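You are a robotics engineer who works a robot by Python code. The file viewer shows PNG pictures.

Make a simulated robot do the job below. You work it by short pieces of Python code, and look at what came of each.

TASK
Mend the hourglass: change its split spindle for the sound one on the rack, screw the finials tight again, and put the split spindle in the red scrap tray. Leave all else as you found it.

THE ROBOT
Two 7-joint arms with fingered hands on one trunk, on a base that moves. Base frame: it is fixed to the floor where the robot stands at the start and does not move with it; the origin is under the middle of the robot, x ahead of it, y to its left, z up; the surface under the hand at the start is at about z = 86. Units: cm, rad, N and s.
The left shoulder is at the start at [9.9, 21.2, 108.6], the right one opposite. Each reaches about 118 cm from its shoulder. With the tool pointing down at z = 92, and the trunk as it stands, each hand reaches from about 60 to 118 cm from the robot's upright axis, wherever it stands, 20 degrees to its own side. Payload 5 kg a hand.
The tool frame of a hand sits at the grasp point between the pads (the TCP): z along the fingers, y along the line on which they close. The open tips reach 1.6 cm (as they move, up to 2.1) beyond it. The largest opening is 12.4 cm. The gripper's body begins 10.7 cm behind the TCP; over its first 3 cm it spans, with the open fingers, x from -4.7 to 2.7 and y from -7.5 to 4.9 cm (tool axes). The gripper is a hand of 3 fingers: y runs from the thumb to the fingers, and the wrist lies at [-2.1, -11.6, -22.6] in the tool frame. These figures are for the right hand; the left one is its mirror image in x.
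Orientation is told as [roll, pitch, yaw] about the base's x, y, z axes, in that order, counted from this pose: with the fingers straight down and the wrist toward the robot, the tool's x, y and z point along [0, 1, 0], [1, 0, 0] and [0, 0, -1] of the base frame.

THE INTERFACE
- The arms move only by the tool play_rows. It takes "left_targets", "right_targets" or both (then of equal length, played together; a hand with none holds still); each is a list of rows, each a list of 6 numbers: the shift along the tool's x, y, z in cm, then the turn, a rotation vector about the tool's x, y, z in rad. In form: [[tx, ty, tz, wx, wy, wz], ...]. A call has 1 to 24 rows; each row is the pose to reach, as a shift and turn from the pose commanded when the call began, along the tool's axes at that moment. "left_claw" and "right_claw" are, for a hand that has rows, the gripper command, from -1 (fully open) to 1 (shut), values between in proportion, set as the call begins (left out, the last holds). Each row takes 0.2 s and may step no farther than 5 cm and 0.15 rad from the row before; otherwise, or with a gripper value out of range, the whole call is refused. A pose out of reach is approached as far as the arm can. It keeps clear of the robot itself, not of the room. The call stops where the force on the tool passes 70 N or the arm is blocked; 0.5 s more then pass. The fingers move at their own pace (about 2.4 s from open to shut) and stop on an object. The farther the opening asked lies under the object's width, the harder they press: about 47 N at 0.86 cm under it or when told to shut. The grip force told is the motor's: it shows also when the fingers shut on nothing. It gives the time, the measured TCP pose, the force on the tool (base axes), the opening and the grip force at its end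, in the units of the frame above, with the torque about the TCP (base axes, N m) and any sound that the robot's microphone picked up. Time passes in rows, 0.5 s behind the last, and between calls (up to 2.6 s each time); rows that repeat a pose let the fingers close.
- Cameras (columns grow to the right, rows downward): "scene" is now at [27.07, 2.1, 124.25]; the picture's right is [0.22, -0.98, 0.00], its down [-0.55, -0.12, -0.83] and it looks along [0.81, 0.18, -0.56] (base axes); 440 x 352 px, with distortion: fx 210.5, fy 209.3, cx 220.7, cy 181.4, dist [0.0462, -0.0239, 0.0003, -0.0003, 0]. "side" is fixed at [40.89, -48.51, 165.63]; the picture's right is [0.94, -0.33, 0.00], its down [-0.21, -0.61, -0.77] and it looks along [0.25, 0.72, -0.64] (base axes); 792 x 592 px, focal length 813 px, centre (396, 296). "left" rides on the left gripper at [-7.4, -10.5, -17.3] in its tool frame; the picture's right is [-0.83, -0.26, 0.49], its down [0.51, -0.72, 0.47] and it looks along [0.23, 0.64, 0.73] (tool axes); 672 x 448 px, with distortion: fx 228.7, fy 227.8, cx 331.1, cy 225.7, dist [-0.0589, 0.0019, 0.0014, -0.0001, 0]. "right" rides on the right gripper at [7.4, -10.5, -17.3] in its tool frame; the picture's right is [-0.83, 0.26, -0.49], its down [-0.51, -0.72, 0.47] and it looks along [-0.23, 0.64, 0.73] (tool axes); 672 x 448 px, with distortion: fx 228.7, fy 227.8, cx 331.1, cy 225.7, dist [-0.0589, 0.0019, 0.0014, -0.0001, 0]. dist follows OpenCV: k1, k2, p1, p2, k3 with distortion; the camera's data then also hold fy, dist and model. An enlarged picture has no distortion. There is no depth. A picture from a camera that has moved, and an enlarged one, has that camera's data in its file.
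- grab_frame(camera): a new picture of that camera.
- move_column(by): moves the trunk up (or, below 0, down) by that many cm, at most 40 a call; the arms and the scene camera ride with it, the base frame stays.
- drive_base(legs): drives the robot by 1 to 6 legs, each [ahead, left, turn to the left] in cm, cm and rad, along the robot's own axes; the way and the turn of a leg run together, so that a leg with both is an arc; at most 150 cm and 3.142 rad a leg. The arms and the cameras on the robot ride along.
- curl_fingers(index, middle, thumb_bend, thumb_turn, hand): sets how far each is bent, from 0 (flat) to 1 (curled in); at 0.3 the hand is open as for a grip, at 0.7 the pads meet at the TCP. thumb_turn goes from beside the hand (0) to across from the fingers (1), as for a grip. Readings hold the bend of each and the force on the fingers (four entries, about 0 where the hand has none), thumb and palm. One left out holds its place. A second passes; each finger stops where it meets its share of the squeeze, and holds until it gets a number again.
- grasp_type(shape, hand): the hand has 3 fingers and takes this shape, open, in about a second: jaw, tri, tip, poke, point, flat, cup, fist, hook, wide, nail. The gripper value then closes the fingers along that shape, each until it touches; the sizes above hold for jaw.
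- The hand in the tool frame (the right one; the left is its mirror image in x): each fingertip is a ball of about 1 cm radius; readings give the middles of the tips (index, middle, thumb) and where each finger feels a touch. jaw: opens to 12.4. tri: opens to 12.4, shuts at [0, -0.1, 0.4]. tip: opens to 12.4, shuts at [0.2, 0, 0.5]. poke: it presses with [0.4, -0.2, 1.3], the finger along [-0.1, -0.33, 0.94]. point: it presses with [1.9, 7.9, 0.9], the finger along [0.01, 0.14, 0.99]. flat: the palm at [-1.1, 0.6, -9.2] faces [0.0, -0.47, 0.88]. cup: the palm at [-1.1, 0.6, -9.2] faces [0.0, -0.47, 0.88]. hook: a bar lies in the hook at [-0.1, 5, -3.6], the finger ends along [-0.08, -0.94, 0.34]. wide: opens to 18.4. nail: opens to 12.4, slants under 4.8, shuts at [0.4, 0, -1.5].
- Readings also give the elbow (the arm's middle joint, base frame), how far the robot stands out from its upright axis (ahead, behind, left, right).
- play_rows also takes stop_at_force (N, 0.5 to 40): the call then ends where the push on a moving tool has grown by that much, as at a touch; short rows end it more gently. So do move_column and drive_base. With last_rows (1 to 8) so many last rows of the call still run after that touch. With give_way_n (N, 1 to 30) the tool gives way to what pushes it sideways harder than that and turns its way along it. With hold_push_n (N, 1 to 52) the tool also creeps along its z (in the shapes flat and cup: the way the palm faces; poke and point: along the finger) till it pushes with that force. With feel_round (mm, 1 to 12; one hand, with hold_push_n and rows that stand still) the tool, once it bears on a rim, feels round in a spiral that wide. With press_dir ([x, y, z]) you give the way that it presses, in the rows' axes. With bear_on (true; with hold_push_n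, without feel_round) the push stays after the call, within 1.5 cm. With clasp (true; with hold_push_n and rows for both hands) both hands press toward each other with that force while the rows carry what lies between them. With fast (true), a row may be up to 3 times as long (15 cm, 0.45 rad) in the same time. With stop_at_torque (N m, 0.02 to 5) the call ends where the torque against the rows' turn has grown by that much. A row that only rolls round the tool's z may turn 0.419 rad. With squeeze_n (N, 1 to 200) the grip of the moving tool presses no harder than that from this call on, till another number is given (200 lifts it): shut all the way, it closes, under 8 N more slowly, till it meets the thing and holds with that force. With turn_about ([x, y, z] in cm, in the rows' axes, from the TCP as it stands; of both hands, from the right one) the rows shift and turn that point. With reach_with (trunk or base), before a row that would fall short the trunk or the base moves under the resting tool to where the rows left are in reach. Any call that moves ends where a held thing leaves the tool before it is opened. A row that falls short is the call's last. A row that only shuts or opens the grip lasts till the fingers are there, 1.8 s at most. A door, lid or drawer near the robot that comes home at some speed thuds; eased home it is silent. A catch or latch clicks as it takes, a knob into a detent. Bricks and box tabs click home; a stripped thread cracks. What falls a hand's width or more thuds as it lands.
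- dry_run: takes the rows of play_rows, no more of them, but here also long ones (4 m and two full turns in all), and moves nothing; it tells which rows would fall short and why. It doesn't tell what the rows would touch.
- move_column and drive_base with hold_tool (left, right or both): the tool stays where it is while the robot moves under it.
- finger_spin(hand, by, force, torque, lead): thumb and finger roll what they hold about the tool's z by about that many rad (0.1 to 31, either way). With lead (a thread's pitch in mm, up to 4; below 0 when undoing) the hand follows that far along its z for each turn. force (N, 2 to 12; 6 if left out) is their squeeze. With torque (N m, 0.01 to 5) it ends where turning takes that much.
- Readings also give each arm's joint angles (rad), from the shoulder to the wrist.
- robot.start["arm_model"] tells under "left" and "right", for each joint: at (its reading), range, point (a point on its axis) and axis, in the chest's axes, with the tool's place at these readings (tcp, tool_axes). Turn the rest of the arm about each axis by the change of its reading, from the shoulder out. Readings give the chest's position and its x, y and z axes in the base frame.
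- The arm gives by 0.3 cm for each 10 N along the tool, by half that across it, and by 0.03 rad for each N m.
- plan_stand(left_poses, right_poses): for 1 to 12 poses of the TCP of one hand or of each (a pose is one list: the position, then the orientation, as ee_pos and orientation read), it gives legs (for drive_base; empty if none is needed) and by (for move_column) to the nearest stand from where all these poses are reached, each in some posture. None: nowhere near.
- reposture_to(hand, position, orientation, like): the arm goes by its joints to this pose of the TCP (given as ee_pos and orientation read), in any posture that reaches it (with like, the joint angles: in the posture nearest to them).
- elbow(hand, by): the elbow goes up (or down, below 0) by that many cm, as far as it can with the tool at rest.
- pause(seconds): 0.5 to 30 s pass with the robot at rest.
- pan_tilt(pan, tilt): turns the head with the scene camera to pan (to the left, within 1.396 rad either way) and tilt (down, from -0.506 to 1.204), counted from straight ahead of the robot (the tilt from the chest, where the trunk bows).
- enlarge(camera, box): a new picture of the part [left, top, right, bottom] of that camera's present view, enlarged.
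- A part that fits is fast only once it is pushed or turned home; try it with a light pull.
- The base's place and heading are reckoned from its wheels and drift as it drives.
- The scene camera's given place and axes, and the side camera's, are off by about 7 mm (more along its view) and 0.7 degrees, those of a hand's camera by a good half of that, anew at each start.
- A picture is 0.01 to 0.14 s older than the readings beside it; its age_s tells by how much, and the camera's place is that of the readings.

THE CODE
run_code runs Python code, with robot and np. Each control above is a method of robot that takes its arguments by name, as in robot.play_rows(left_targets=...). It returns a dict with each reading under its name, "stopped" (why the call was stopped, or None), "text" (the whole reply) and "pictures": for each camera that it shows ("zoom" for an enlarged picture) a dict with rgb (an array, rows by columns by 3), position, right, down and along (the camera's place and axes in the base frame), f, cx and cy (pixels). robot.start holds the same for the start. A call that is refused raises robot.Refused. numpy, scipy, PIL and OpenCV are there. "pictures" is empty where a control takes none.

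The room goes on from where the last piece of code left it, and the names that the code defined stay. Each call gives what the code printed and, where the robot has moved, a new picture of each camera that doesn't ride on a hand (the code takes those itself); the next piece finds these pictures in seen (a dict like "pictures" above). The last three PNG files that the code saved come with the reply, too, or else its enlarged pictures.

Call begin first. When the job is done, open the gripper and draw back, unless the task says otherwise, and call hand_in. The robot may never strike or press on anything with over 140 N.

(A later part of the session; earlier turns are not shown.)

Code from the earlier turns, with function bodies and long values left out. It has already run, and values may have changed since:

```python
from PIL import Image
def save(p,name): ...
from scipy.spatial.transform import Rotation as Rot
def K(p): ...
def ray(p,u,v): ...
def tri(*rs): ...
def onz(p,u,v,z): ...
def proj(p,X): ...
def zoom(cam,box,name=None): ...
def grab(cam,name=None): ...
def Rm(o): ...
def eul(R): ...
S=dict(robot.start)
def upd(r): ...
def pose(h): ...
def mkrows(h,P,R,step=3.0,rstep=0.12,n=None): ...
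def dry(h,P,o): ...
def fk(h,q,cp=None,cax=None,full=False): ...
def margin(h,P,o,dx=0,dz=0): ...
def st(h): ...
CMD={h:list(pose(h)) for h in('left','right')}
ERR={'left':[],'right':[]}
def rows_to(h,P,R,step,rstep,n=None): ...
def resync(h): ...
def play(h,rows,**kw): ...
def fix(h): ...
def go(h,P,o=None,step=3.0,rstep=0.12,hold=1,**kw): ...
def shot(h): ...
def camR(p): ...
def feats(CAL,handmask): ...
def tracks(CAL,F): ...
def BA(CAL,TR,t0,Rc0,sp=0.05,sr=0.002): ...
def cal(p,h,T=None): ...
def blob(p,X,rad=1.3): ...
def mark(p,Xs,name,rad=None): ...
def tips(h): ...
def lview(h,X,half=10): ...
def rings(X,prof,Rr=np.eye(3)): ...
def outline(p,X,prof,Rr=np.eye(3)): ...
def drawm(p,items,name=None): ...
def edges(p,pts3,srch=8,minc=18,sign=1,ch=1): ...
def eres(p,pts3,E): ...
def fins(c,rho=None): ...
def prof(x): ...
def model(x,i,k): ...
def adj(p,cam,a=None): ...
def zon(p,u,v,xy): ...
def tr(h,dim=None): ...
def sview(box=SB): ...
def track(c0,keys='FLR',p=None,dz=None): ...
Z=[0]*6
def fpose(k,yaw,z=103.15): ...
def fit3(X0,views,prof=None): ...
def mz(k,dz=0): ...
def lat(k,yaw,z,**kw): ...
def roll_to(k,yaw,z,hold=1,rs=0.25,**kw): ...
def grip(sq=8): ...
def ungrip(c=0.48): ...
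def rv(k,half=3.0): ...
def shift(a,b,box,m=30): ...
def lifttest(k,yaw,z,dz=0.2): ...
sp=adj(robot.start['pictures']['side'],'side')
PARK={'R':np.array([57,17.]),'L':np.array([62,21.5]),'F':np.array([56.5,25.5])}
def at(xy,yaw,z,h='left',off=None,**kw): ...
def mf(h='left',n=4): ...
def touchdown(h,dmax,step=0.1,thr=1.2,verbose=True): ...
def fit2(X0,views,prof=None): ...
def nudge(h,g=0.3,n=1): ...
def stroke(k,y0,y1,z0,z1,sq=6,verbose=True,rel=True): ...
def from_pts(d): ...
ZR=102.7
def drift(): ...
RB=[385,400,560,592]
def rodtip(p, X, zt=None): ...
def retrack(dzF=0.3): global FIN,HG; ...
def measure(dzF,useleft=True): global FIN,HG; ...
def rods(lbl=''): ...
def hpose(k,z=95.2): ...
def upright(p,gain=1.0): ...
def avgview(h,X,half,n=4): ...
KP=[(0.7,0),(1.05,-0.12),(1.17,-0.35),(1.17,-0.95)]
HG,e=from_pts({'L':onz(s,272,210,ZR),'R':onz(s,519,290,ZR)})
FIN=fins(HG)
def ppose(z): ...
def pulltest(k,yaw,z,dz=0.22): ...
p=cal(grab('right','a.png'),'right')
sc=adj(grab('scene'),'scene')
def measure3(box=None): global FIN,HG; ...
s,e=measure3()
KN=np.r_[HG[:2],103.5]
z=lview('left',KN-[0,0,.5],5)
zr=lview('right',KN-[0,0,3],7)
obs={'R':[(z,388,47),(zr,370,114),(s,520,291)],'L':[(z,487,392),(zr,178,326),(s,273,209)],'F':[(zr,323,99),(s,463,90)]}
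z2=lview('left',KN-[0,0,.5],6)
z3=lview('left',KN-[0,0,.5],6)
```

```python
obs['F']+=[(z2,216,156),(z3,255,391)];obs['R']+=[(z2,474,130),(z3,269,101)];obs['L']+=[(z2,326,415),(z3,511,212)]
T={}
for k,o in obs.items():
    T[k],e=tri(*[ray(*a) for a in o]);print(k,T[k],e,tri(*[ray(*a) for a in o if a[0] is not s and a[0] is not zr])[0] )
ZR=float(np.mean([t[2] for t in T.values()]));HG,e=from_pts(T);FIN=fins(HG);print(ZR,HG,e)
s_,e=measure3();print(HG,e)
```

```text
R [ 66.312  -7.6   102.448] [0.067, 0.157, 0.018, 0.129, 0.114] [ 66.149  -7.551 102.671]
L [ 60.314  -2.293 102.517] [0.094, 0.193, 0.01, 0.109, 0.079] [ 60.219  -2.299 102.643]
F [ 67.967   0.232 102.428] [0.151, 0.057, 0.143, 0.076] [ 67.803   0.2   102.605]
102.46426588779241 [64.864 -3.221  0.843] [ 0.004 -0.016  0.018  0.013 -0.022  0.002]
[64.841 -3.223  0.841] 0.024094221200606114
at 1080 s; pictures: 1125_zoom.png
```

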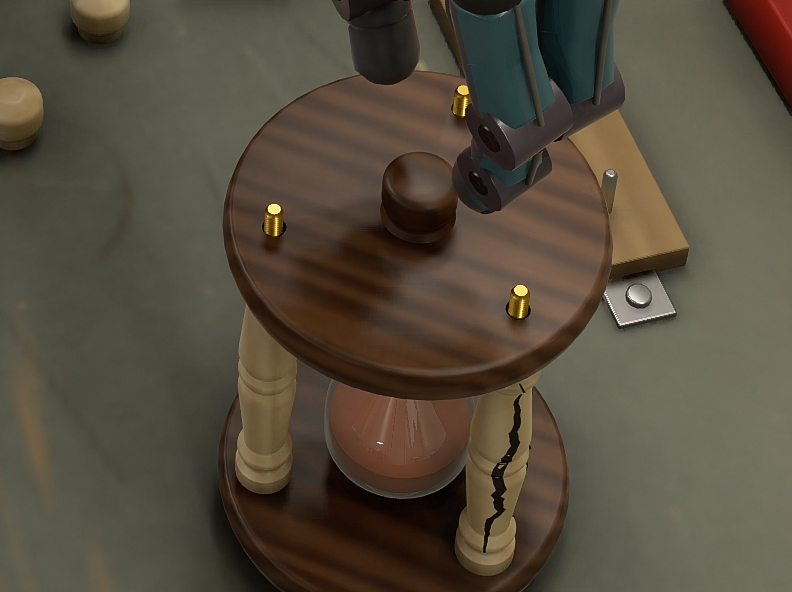

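```python
KN=np.array([64.78,-3.22,103.4]);FIN['K']=KN.copy()
at(KN,-0.6,105.5,hold=2);print(ERR['left'][-1]);nudge('left',0.3)
at(KN,-0.6,103.05,step=0.6,hold=2);print(ERR['left'][-1]);f0=mf('left',6)
r=grip(12);st('left');print(r.get('left_touch'),f0,mf('left',6))
PL_Z=103.05
ims=[]
for dz in (0.3,0.7,1.2,1.8,2.4,3.0):
    at(KN,-0.6,PL_Z+dz,step=0.12,hold=5);f=np.array(S['left_mean force'])-f0;print(dz,f,S.get('left_touch'))
    if dz in(0.7,1.8,3.0): ims.append(upright(lview('right',KN-[0,0,2.5],7),1.4))
    if f[2]<-2.3: break
ims.append(upright(lview('right',KN-[0,0,9],12),1.4))
Image.fromarray(np.vstack([np.hstack(ims[:2]),np.hstack(ims[-2:])])).save('a.png');save(sview(RB),'b.png')
```

```text
[-0.029  0.128  0.04  -0.003  0.001  0.002]
[-0.069  0.188  0.04   0.004 -0.001  0.003]
left pos [64.89, -3.03, 103.52] ori [0.004, 0.001, -0.597] F [-0.3, 0.3, -0.2] T [0.03, 0.0, 0.03] w 2.16 ff 11.8 tips [[-0.2, 1.91, 0.56], [1.33, -0.28, -6.98], [0.05, -2.02, 0.26]] q [2.492, 0.581, -1.566, 1.775, 1.456, -1.161, 0.667]
[[-0.31, 1.24, 0.52], None, [0.02, -1.18, 0.27]] [ 0.18 -0.22  0.34] [-0.13  0.48  0.05]
0.3 [-0.57  0.83 -1.18] [[-0.25, 1.19, 0.43], None, [0.0, -1.17, 0.41]]
0.7 [-0.59  0.79 -1.45] [[-0.11, 1.19, 0.49], None, [0.11, -1.23, 0.25]]
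1.2 [-0.51  0.6  -1.33] [[-0.22, 1.17, 0.48], None, [-0.07, -1.19, 0.26]]
1.8 [-0.47  0.45 -1.69] [[-0.4, 1.24, 0.54], None, [0.02, -1.25, 0.28]]
2.4 [-0.04  0.23 -1.39] [[-0.25, 1.21, 0.48], None, [0.01, -1.25, 0.28]]
3.0 [-0.11  0.26 -1.54] [[-0.27, 1.19, 0.41], None, [0.03, -1.25, 0.25]]
at 1101 s; pictures: scene, side, a.png, b.png
```

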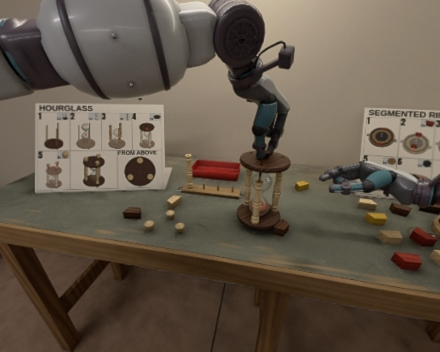

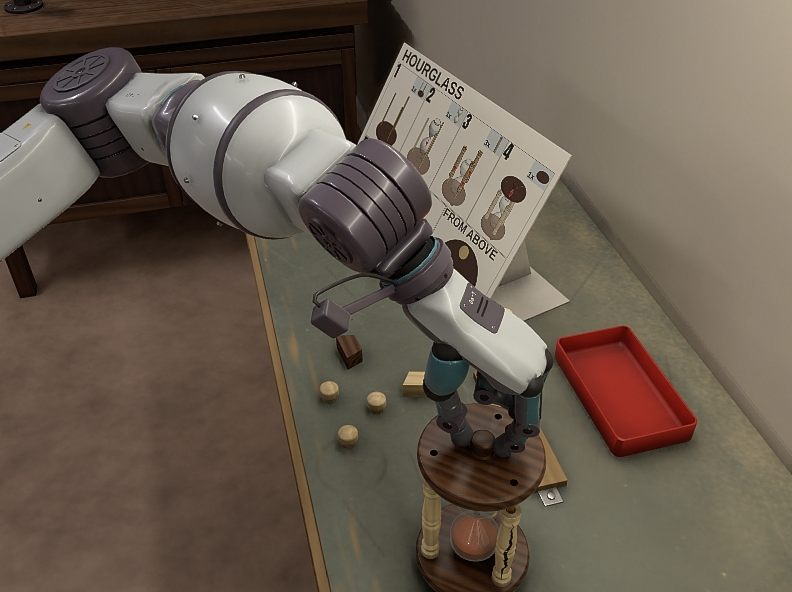

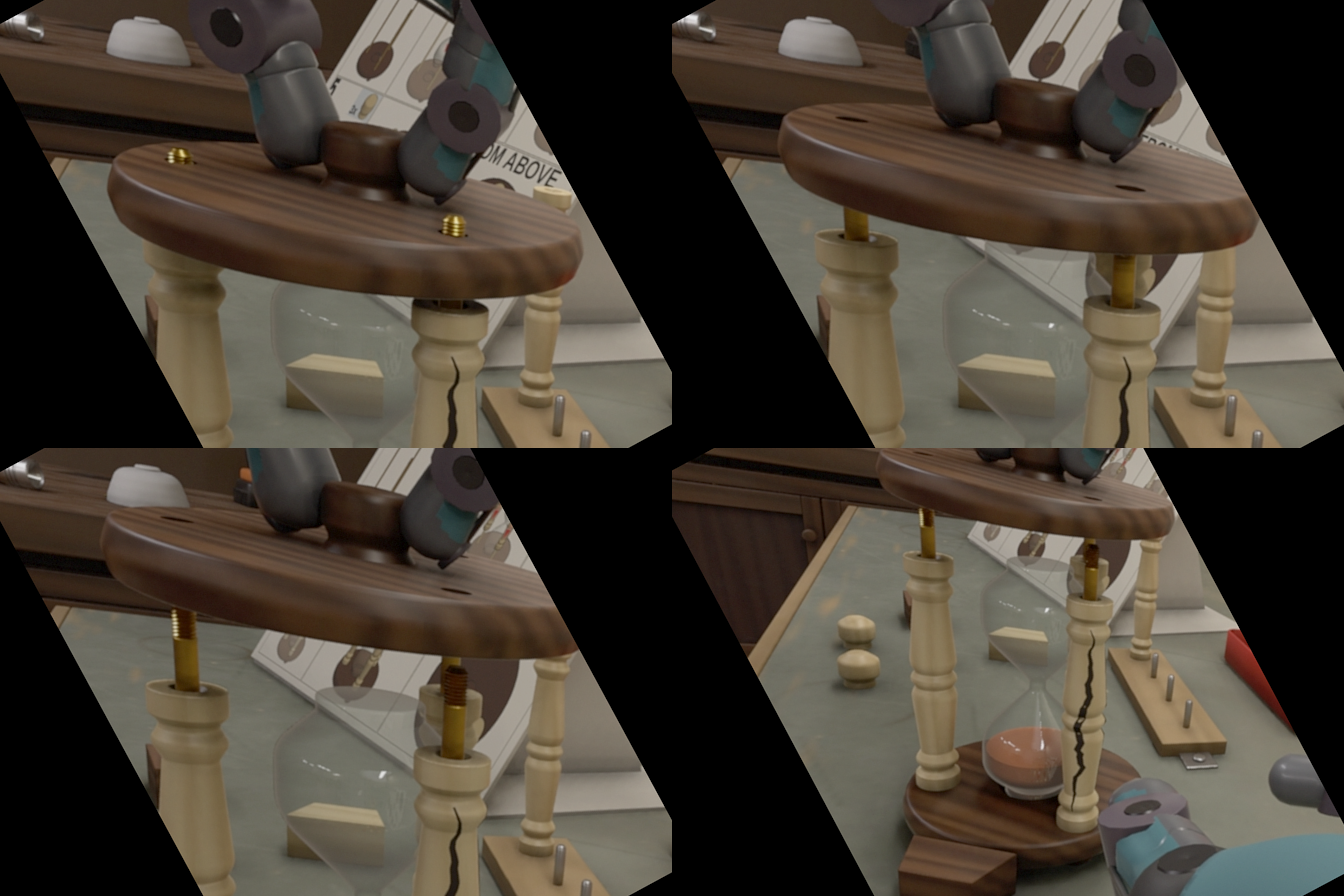

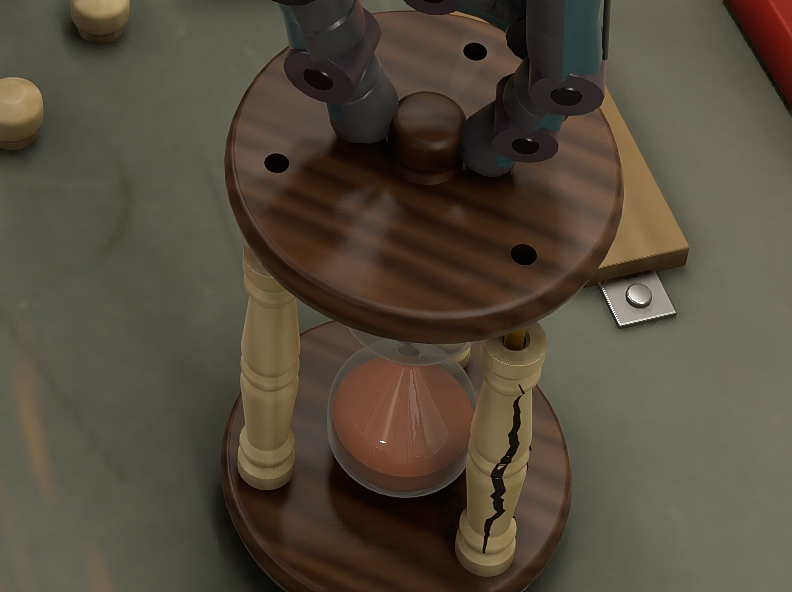

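```python
REF3=sview(RB)
at(KN,-0.6,PL_Z+3.6,step=0.15,hold=2);at(KN,-0.6,PL_Z+7.5,step=0.6)
PPL=np.array([62,44.])
at(np.array([62,15]),-0.6,110.5,step=1.5);at(PPL,-0.6,110,step=1.5,hold=2);nudge('left',0.4);print(S.get('left_touch'))
at(PPL,-0.6,93,step=1.5,hold=2);nudge('left',0.4)
zoom('side',[230,230,430,380],'a.png');zoom('scene',[40,170,150,240],'b.png');st('left')
```

```text
[[-0.2, 1.2, 0.53], None, [0.0, -1.23, 0.25]]
left pos [62.1, 44.07, 93.44] ori [0.004, 0.003, -0.597] F [-0.3, -0.5, -0.7] T [0.02, -0.02, -0.01] w 2.11 ff 11.8 tips [[-0.15, 1.95, 0.47], [1.28, -0.35, -7.06], [0.05, -2.02, 0.26]] q [2.276, 1.326, -1.497, 1.747, 1.731, -1.079, -0.202]
at 1117 s; pictures: scene, side, a.png, b.png
```

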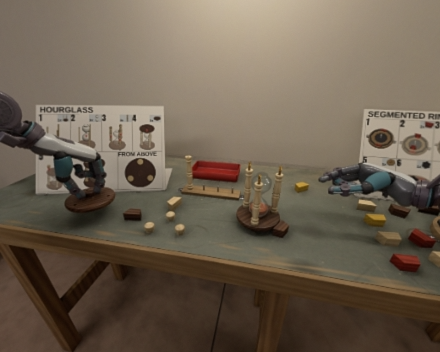

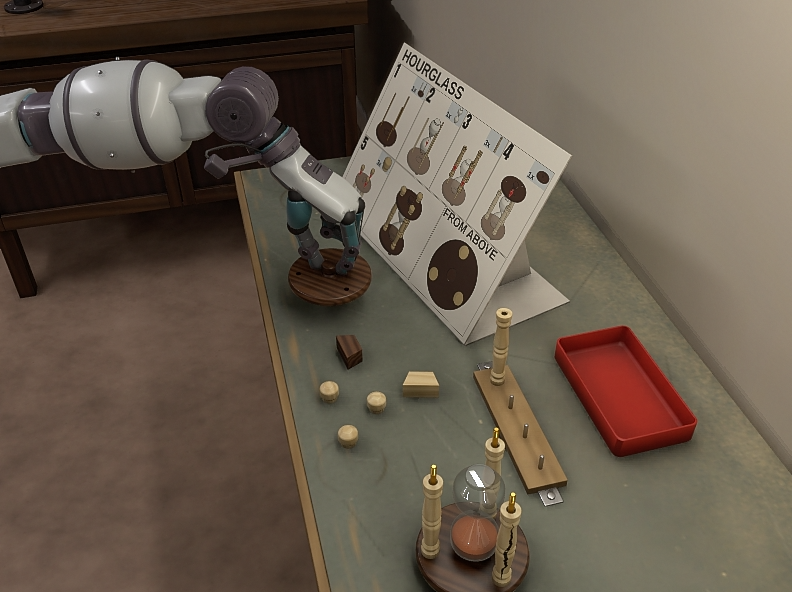

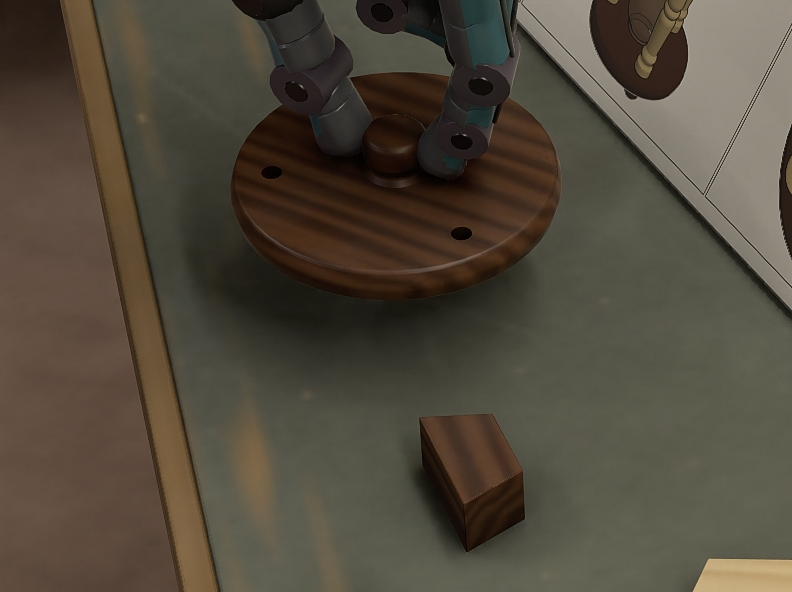

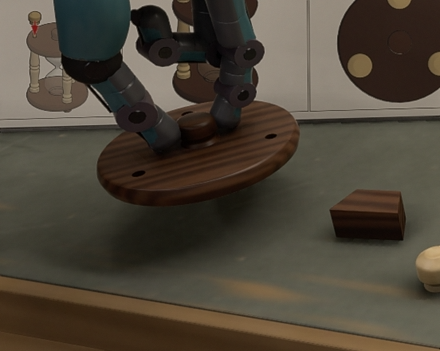

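```python
at(PPL,-0.6,90.0,step=0.8,hold=2)
touchdown('left',1.6,0.12,thr=1.6)
PL_REL=[CMD['left'][0].copy(),CMD['left'][1].copy()];PL_MEAS=pose('left')
a=sview([270,260,390,350])
play('left',[Z]*4,left_claw=0.42);PL_VIEW=lview('left',CMD['left'][0]-[0,0,1.5],6)
go('left',CMD['left'][0]+[0,0,4],step=1);go('left',[62,35,112]);nudge('left',0.3)
PL_SIDE=sview([270,260,390,350])
Image.fromarray(np.hstack([a['rgb'],PL_SIDE['rgb']])).save('a.png')
s,e=measure3();print(HG,e);save(s,'b.png')
save(sview([450,300,560,400]),'c.png')
```

```text
90.33 [0.17 0.13 0.01] | 90.21 [ 0.42  0.34 -0.18] | 90.09 [ 0.09  0.12 -0.37] | 89.97 [-0.24  0.15 -0.17] | 89.85 [ 0.1   0.19 -0.07] | 89.73 [-0.03 -0.06 -0.31] | 89.61 [ 0.    0.14 -0.21] | 89.49 [ 0.52  0.17 -0.11] | 89.37 [-0.13  0.17 -0.16] | 89.25 [ 0.2   0.05 -0.09] | 89.13 [ 0.18  0.19 -0.19] | 89.01 [0.1  0.33 0.37] | 88.89 [-0.33  0.24  2.36] | touch
[65.004 -3.138  0.82 ] 0.020135109758754766
at 1139 s; pictures: scene, side, a.png, b.png, c.png
```

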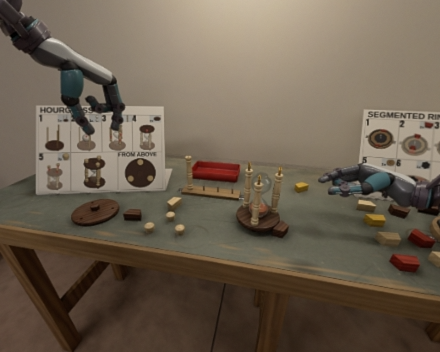

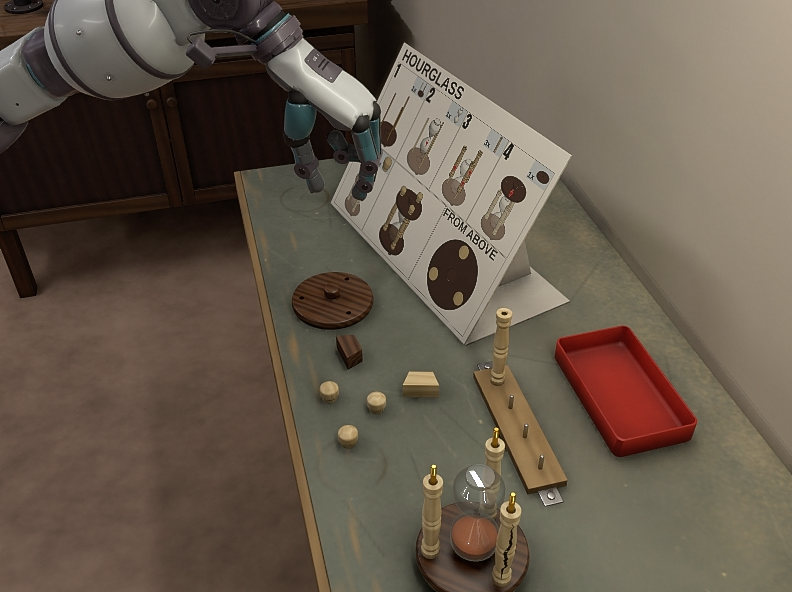

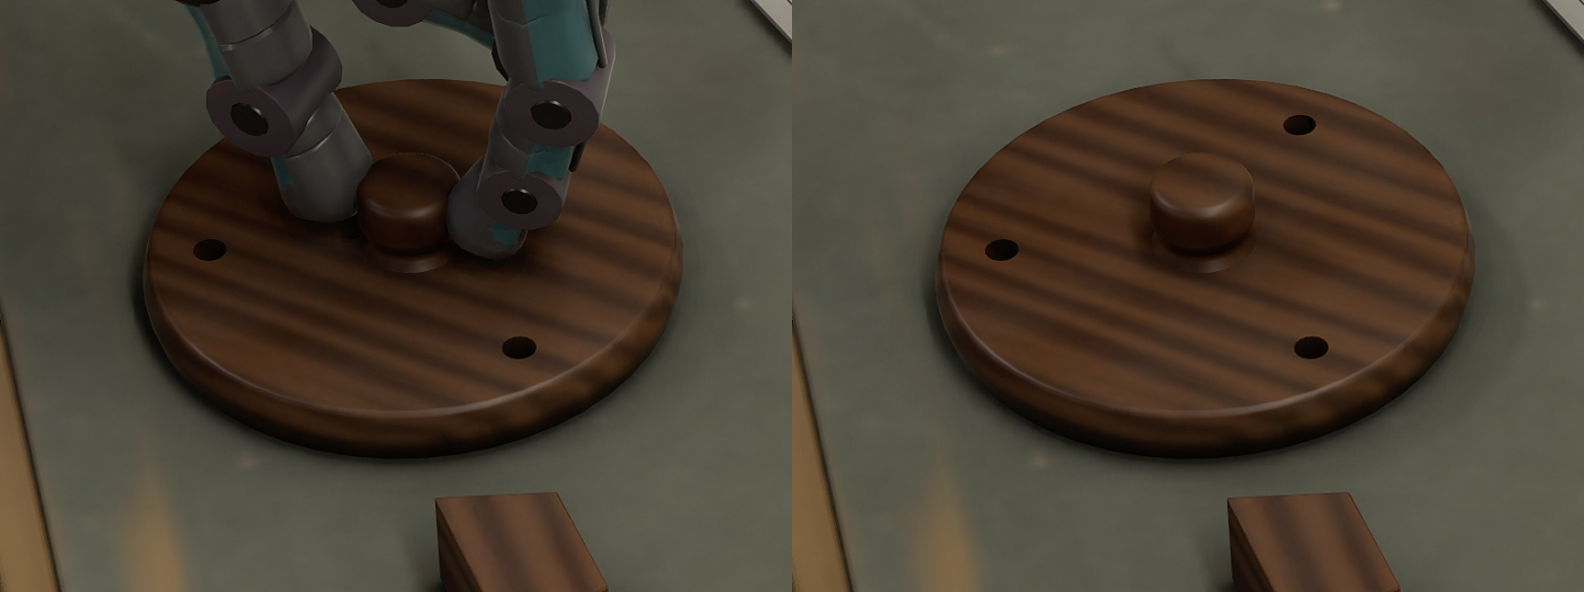

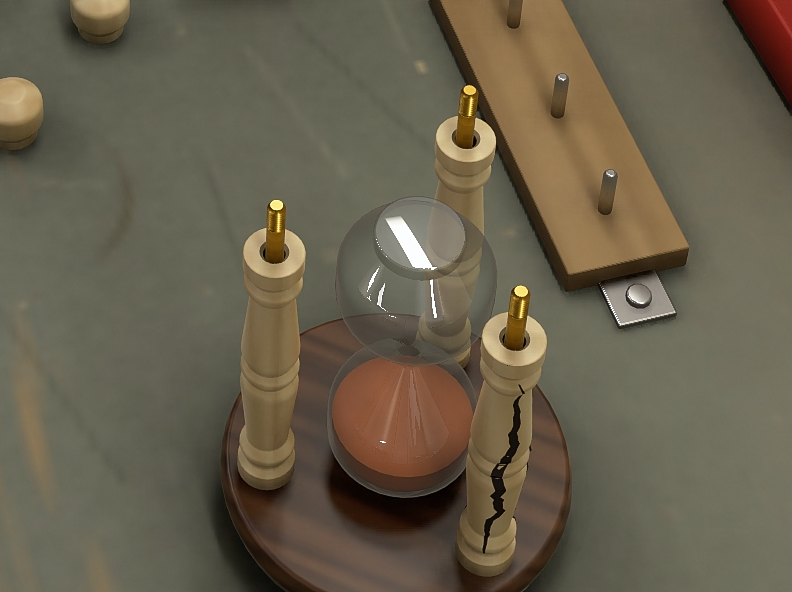

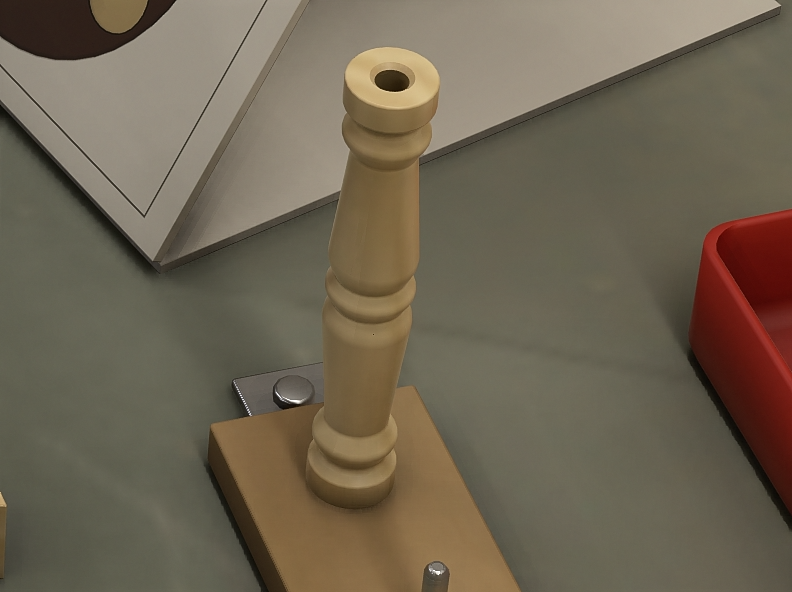

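```python
CP=[(1.03,0),(1.03,-0.72)]
def Rt(yaw): return Rm([0,0,yaw])@Rot.from_rotvec([-0.05,0,0]).as_matrix()
OFFS=np.array([-0.1,-0.18,0.42])
def ats(xy,yaw,z,**kw):
    R=Rt(yaw);return go('left',np.r_[xy[:2],z]-R@OFFS,R,**kw)
ats(np.array([64,5]),-0.2,112);ats(FIN['R'],0.15,109,hold=2,left_claw=0.48);nudge('left',0.4)
ats(FIN['R'],0.15,105,hold=2,step=1.5);print(ERR['left'][-1]);nudge('left',0.3)
X0=np.r_[FIN['R'][:2],100.05]
z=lview('left',X0,3.5);zr=lview('right',X0,4);s=sview([470,470,560,540])
for p in (z,zr,s): pass
Image.fromarray(np.hstack([mark(dict(p,rgb=drawm(p,[(X0,CP)])),[np.r_[FIN['R'][:2],ZR]],None) for p in (z,zr)])).save('a.png');drawm(s,[(X0,CP)],'b.png');
```

```text
[-0.086  0.002  0.072  0.003  0.    -0.006]
at 1146 s; pictures: scene, side, a.png, b.png
```

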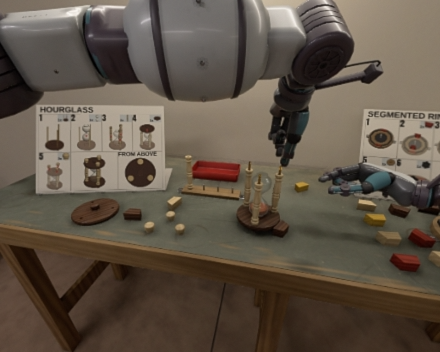

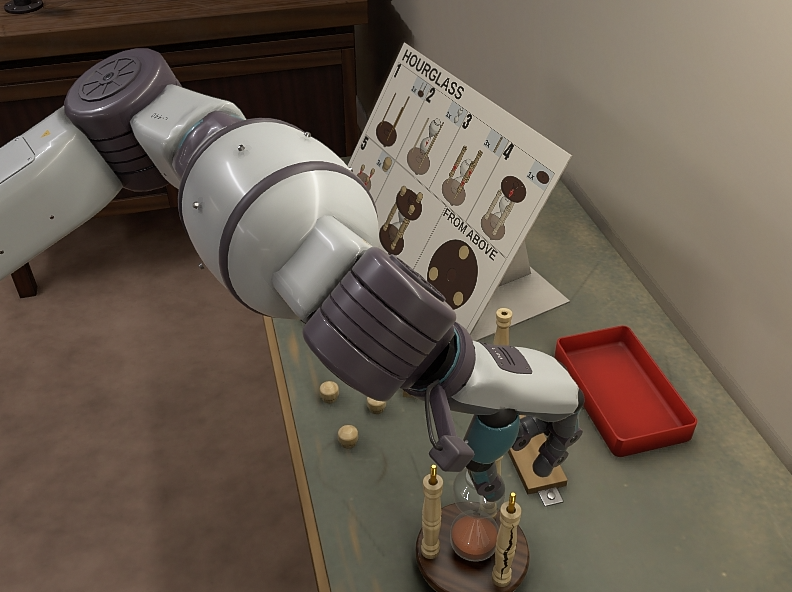

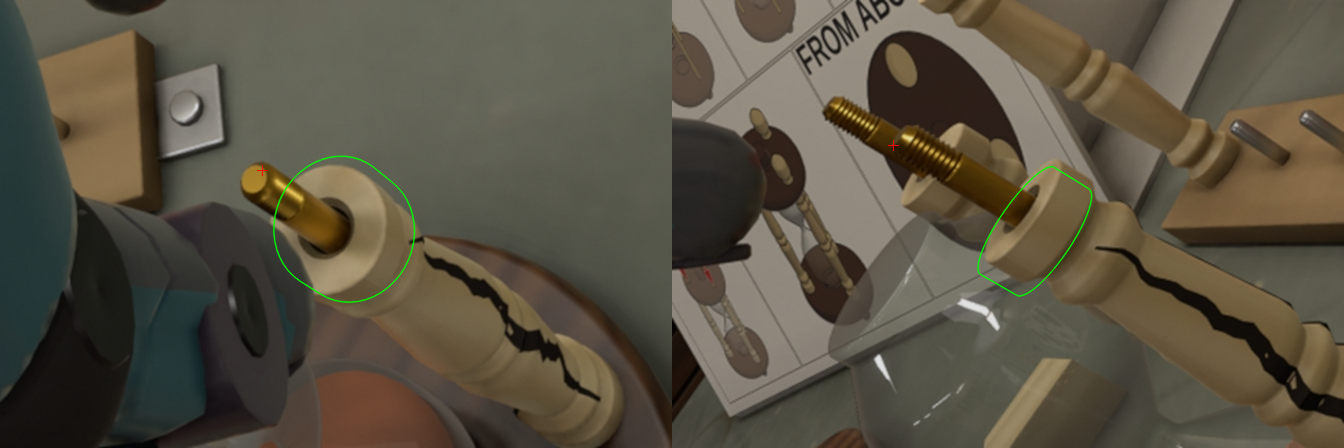

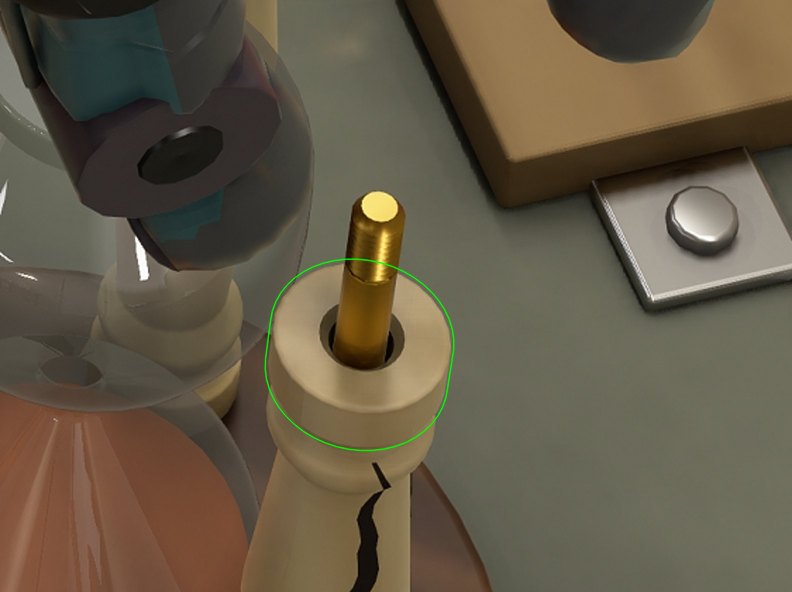

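```python
A=tri(ray(z,254,180),ray(s,380,206));B=tri(ray(z,322,224),ray(s,362,336));print(A,B,onz(z,254,180,102.5),onz(z,322,224,100.08),FIN['R'])
SPX=(onz(z,254,180,102.5)[:2]+onz(z,322,224,100.08)[:2])/2
ats(SPX,0.15,99.72,step=0.6,hold=2);print(ERR['left'][-1]);f0=mf('left',6)
r=grip(10);st('left');print(r.get('left_touch'),f0,mf('left',6))
s,e=measure3();print(HG,e)
Image.fromarray(upright(lview('right',np.r_[SPX,99.7],4),1.3)).save('a.png');save(s,'b.png')
```

```text
(array([ 66.694,  -7.019, 101.566]), [0.002, 0.002]) (array([66.691, -7.07 , 99.246]), [0.024, 0.024]) [ 66.238  -7.425 102.5  ] [ 66.352  -7.384 100.08 ] [ 66.354  -7.565 103.932]
[ 0.103 -0.008  0.042  0.003  0.    -0.006]
left pos [66.54, -7.3, 100.2] ori [0.003, -0.05, 0.144] F [-0.1, 1.1, 0.2] T [0.01, 0.0, 0.0] w 1.11 ff 9.4 tips [[-0.36, 1.21, 0.49], [1.33, -0.26, -7.01], [0.11, -2.14, 0.37]] q [2.506, 0.37, -1.653, 1.756, 1.161, -1.52, 1.539]
[[-0.22, 0.5, 0.49], None, [0.01, -1.25, 0.35]] [-0.11  0.06  0.12] [ 0.02 -0.13  0.07]
[64.855 -3.552  0.832] 0.9714034612461271
at 1153 s; pictures: scene, side, a.png, b.png
```

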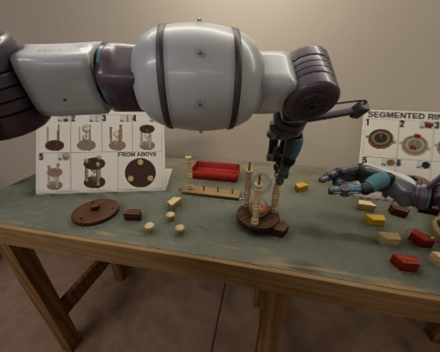

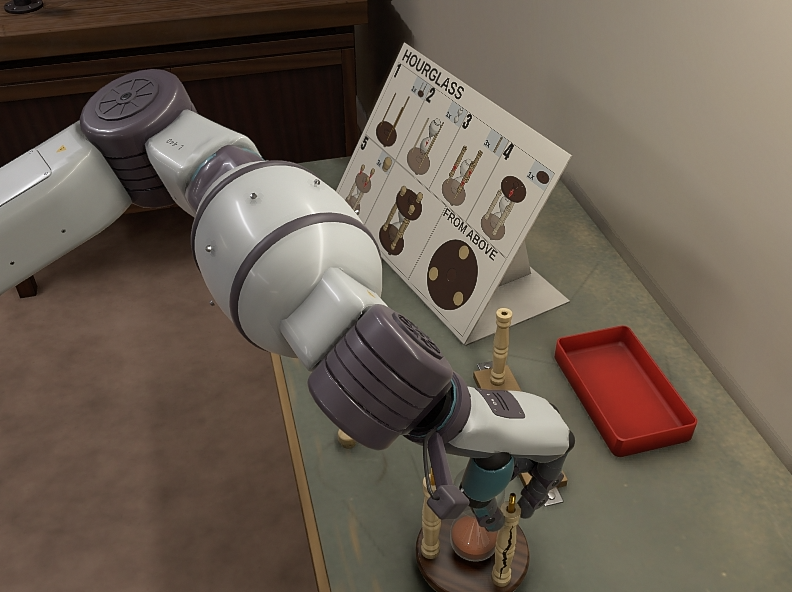

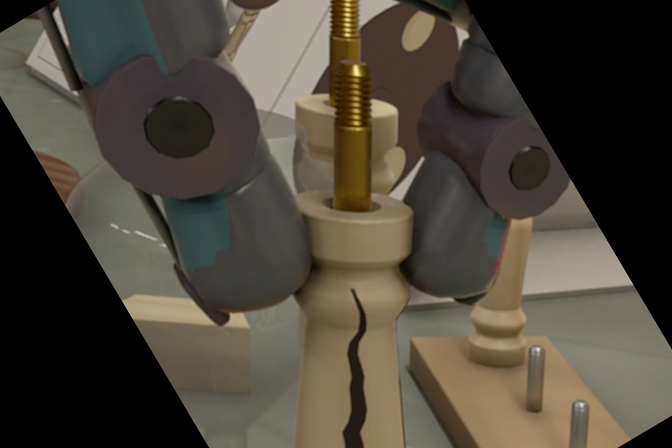

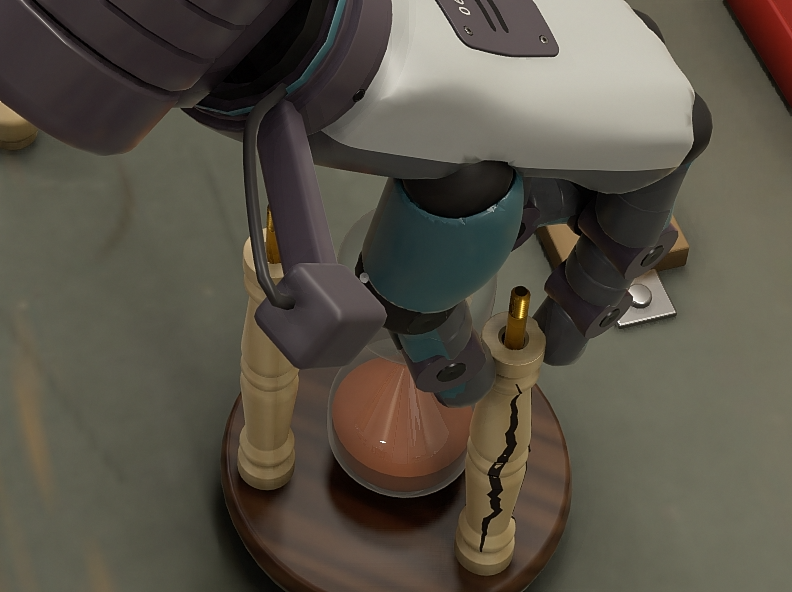

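```python
HG=np.array([65.004,-3.138,0.82]);FIN=fins(HG)
f0=mf('left',6)
def basev(): return lview('right',np.r_[HG[:2],92],9)
b0=basev();ims=[upright(b0,1.3)]
for dz in (0.5,1.5,3,5,7,9,11,12.5,13.7,14.7,15.7):
    ats(SPX,0.15,99.72+dz,step=0.25,hold=5);f=np.array(S['left_mean force'])-f0;b=basev()
    uv=proj(b0,np.r_[FIN['L'][:2],94]).astype(int);sh=shift(b0,b,(uv[0]-35,max(0,uv[1]-35),uv[0]+35,uv[1]+35),25)
    print(dz,f,ERR['left'][-1][:3],sh)
    if dz in(7,13.7): ims.append(upright(lview('right',np.r_[HG[:2],97],12),1.3))
    if f[2]<-1.2 or np.linalg.norm(sh[0])>8: break
ims.append(upright(lview('right',np.r_[SPX,103],6),1.3))
ims=(ims*2)[:4] if len(ims)<4 else ims
Image.fromarray(np.vstack([np.hstack(ims[:2]),np.hstack(ims[2:])])).save('a.png')
```

```text
0.5 [-0.15  0.05 -0.24] [-0.047 -0.148  0.142] (array([0, 0]), 0.99)
1.5 [-0.16 -0.66  0.34] [-0.087  0.072 -0.028] (array([0, 0]), 0.99)
3 [-0.19 -0.61 -0.02] [0.023 0.002 0.112] (array([ 4, -2]), 0.97)
5 [ 0.09 -0.16 -0.22] [-0.077  0.002  0.112] (array([ 4, -2]), 0.96)
7 [-0.39  0.14 -0.02] [0.063 0.012 0.012] (array([-4,  2]), 0.93)
9 [-0.17  0.3   0.05] [0.133 0.012 0.022] (array([-4,  2]), 0.92)
11 [-0.14 -0.02 -0.1 ] [ 0.053 -0.148  0.032] (array([-1,  0]), 0.91)
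12.5 [-0.01 -0.11 -0.05] [ 0.163  0.062 -0.008] (array([-1,  0]), 0.9)
13.7 [-0.33 -0.01  0.01] [ 0.133 -0.068  0.082] (array([-2,  0]), 0.9)
14.7 [-0.23 -0.06  0.01] [-0.057  0.072  0.042] (array([-2,  0]), 0.89)
15.7 [-0.12 -0.06 -0.01] [ 0.013 -0.008  0.092] (array([-2,  0]), 0.89)
at 1181 s; pictures: scene, side, a.png
```

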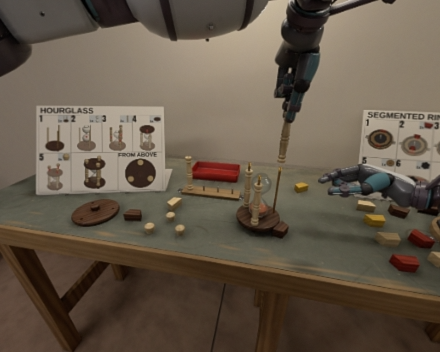

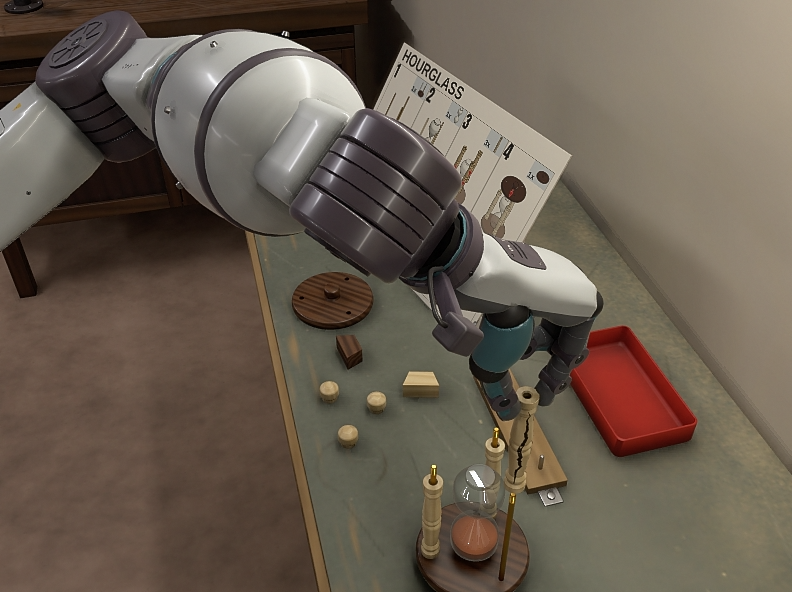

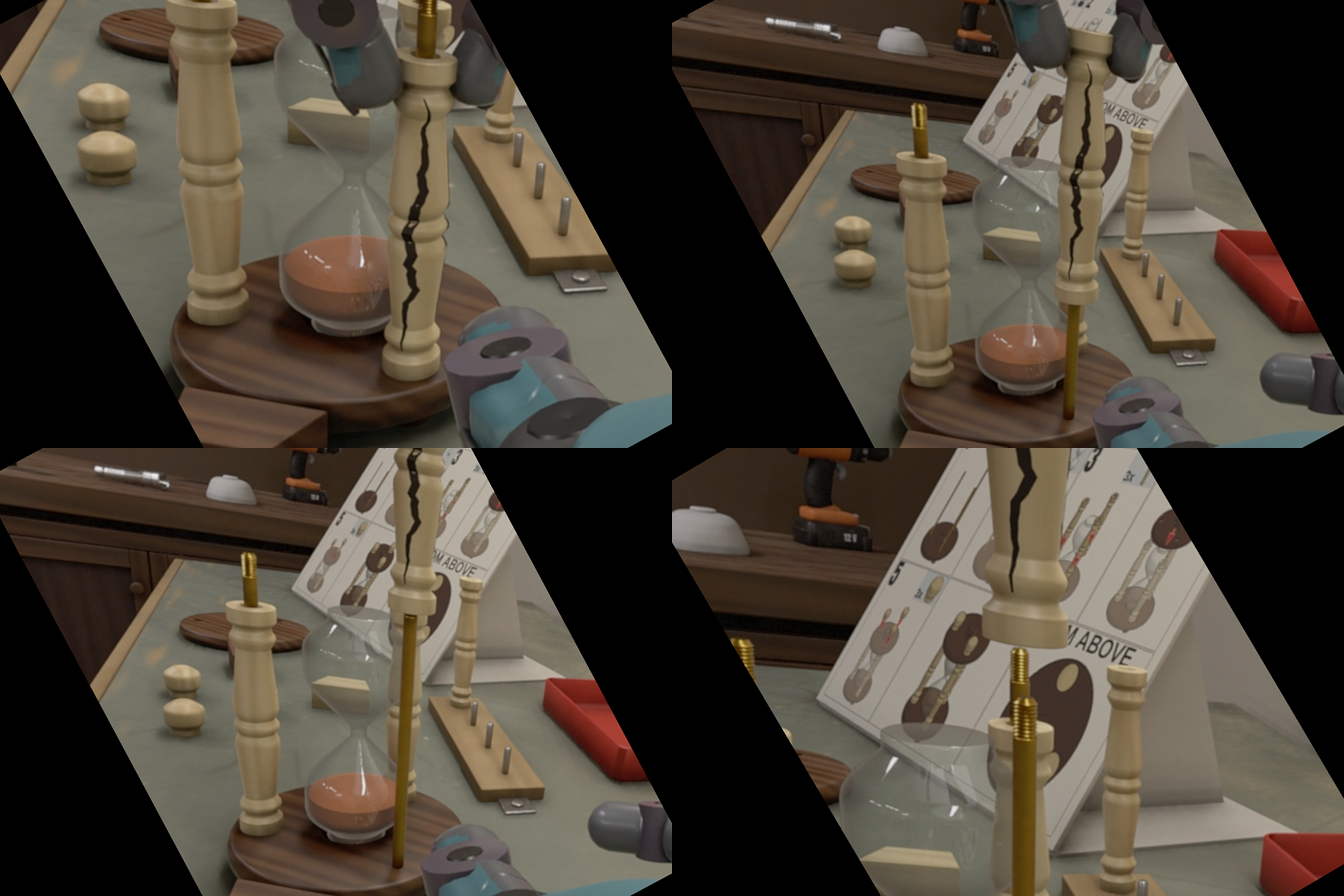

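```python
REFS={'r':lview('right',np.r_[SPX,103],6),'cmd':CMD['left'][0].copy(),'s':sview([480,450,560,520])}
ats(SPX,0.15,117,step=0.5)
ats(np.array([76,-4]),0.0,117,step=1.5,hold=2);nudge('left',0.3)
p1=cal(grab('left'),'left');u,v=proj(p1,[86,16,92]);print(u,v)
ats(np.array([70,24]),-0.1,118,step=1.5,hold=2);nudge('left',0.3)
zl1=lview('left',np.array([88,14,90.]),14);save(zl1,'a.png')
zr1=lview('right',np.array([88,16,92.]),16);save(zr1,'b.png')
zs1=sview([450,280,720,480]);save(zs1,'c.png')
```

```text
304.08704312586667 318.7698262431692
at 1189 s; pictures: scene, side, a.png, b.png, c.png
```

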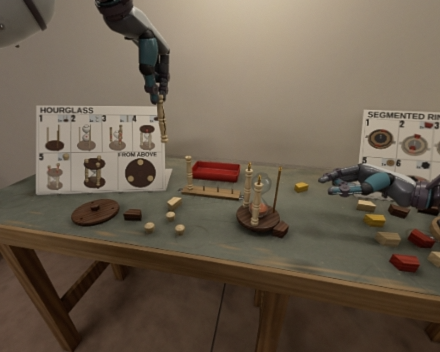

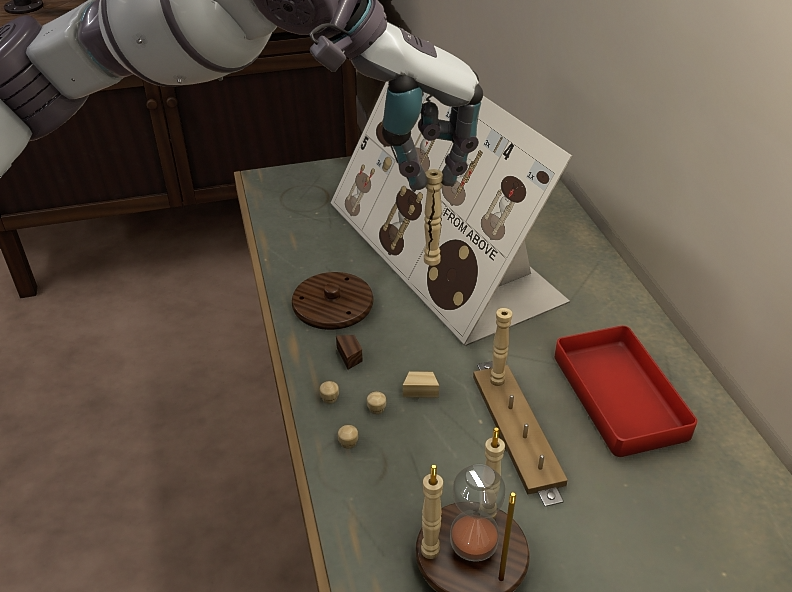

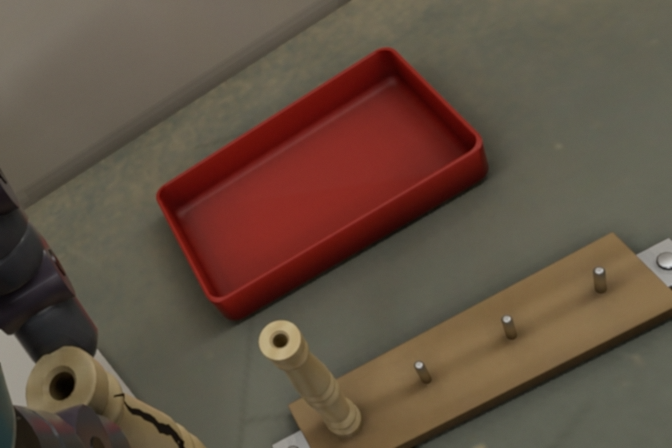

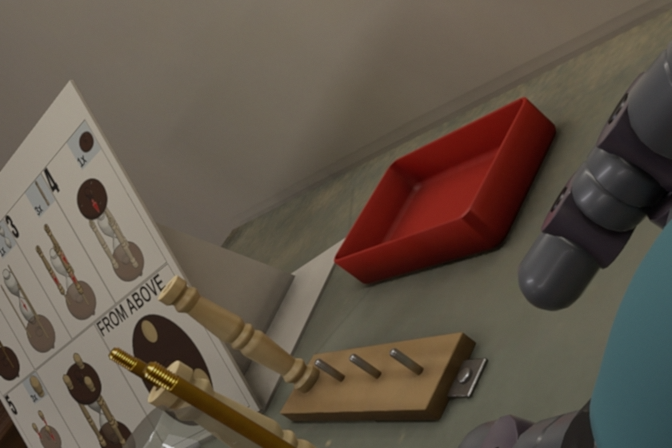

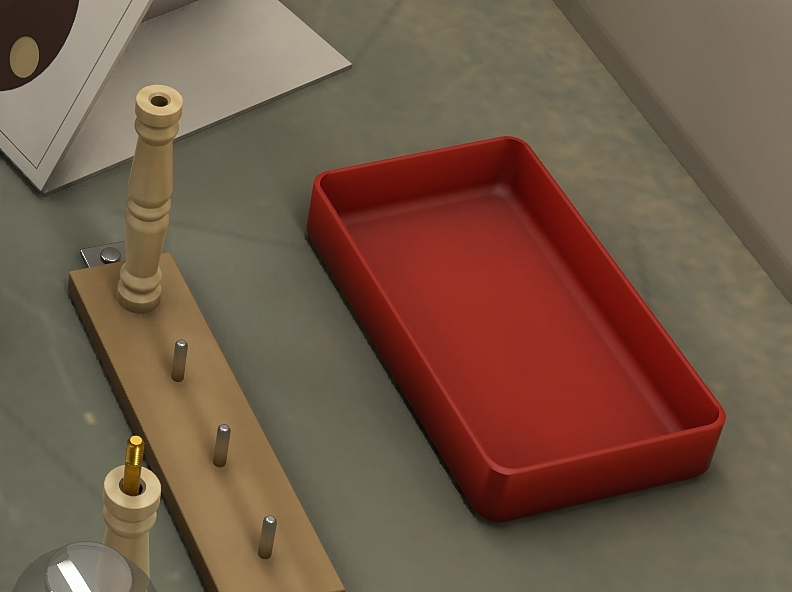

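```python
cs={'nearleft':[(218,302),(336,261),(318,177)],'farleft':[(160,192),(394,163),(514,138)],'farright':[(389,49),(525,99),(722,415)],'nearright':[(481,143),(467,216),(499,471)],'sptop':[(280,340),(171,290),(159,101)],'pin1':[(420,365),(318,362),(182,343)],'pin3':[(600,271),(394,352),(270,520)]}
TRP={}
for k,o in cs.items():
    TRP[k],e=tri(*[ray(p,*u) for p,u in zip((zl1,zr1,zs1),o)]);print(k,TRP[k],e)
print('sheet corner',tri(ray(zr1,72,81),ray(sp,571,154)))
TC=np.mean([TRP[k] for k in('nearleft','farleft','farright','nearright')],0);print(TC)
for P,o in [([TC[0],12,98],[0.6,0,0]),([TC[0],7.5,88.3],[0,0,0]),([TC[0],7.5,88.3],[0,-0.3,0]),([TC[0],14,98],[-0.6,0,0]),([TC[0],18.5,88.3],[0,0,0])]:
    print(P,o,margin('left',np.array(P),o),dry('left',P,o).split('\n')[0])
```

```text
nearleft [88.506 22.323 89.029] [0.213, 0.099, 0.271]
farleft [98.803 21.649 89.095] [0.112, 0.148, 0.228]
farright [97.491  3.353 89.253] [0.15, 0.142, 0.263]
nearright [87.304  3.978 89.089] [0.094, 0.144, 0.136]
sptop [78.49  19.949 98.69 ] [0.079, 0.074, 0.125]
pin1 [78.036 14.835 89.087] [0.112, 0.068, 0.124]
pin3 [77.255  4.802 89.085] [0.086, 0.08, 0.103]
sheet corner (array([ 92.537,  32.324, 112.11 ]), [0.042, 0.042])
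[93.026 12.826 89.116]
[np.float64(93.02600211894114), 12, 98] [0.6, 0, 0] 0.57 every row is in reach
[np.float64(93.02600211894114), 7.5, 88.3] [0, 0, 0] 0.72 every row is in reach
[np.float64(93.02600211894114), 7.5, 88.3] [0, -0.3, 0] 0.85 every row is in reach
[np.float64(93.02600211894114), 14, 98] [-0.6, 0, 0] 0.91 every row is in reach
[np.float64(93.02600211894114), 18.5, 88.3] [0, 0, 0] 0.86 every row is in reach
at 1189 s; pictures: scene, side
```

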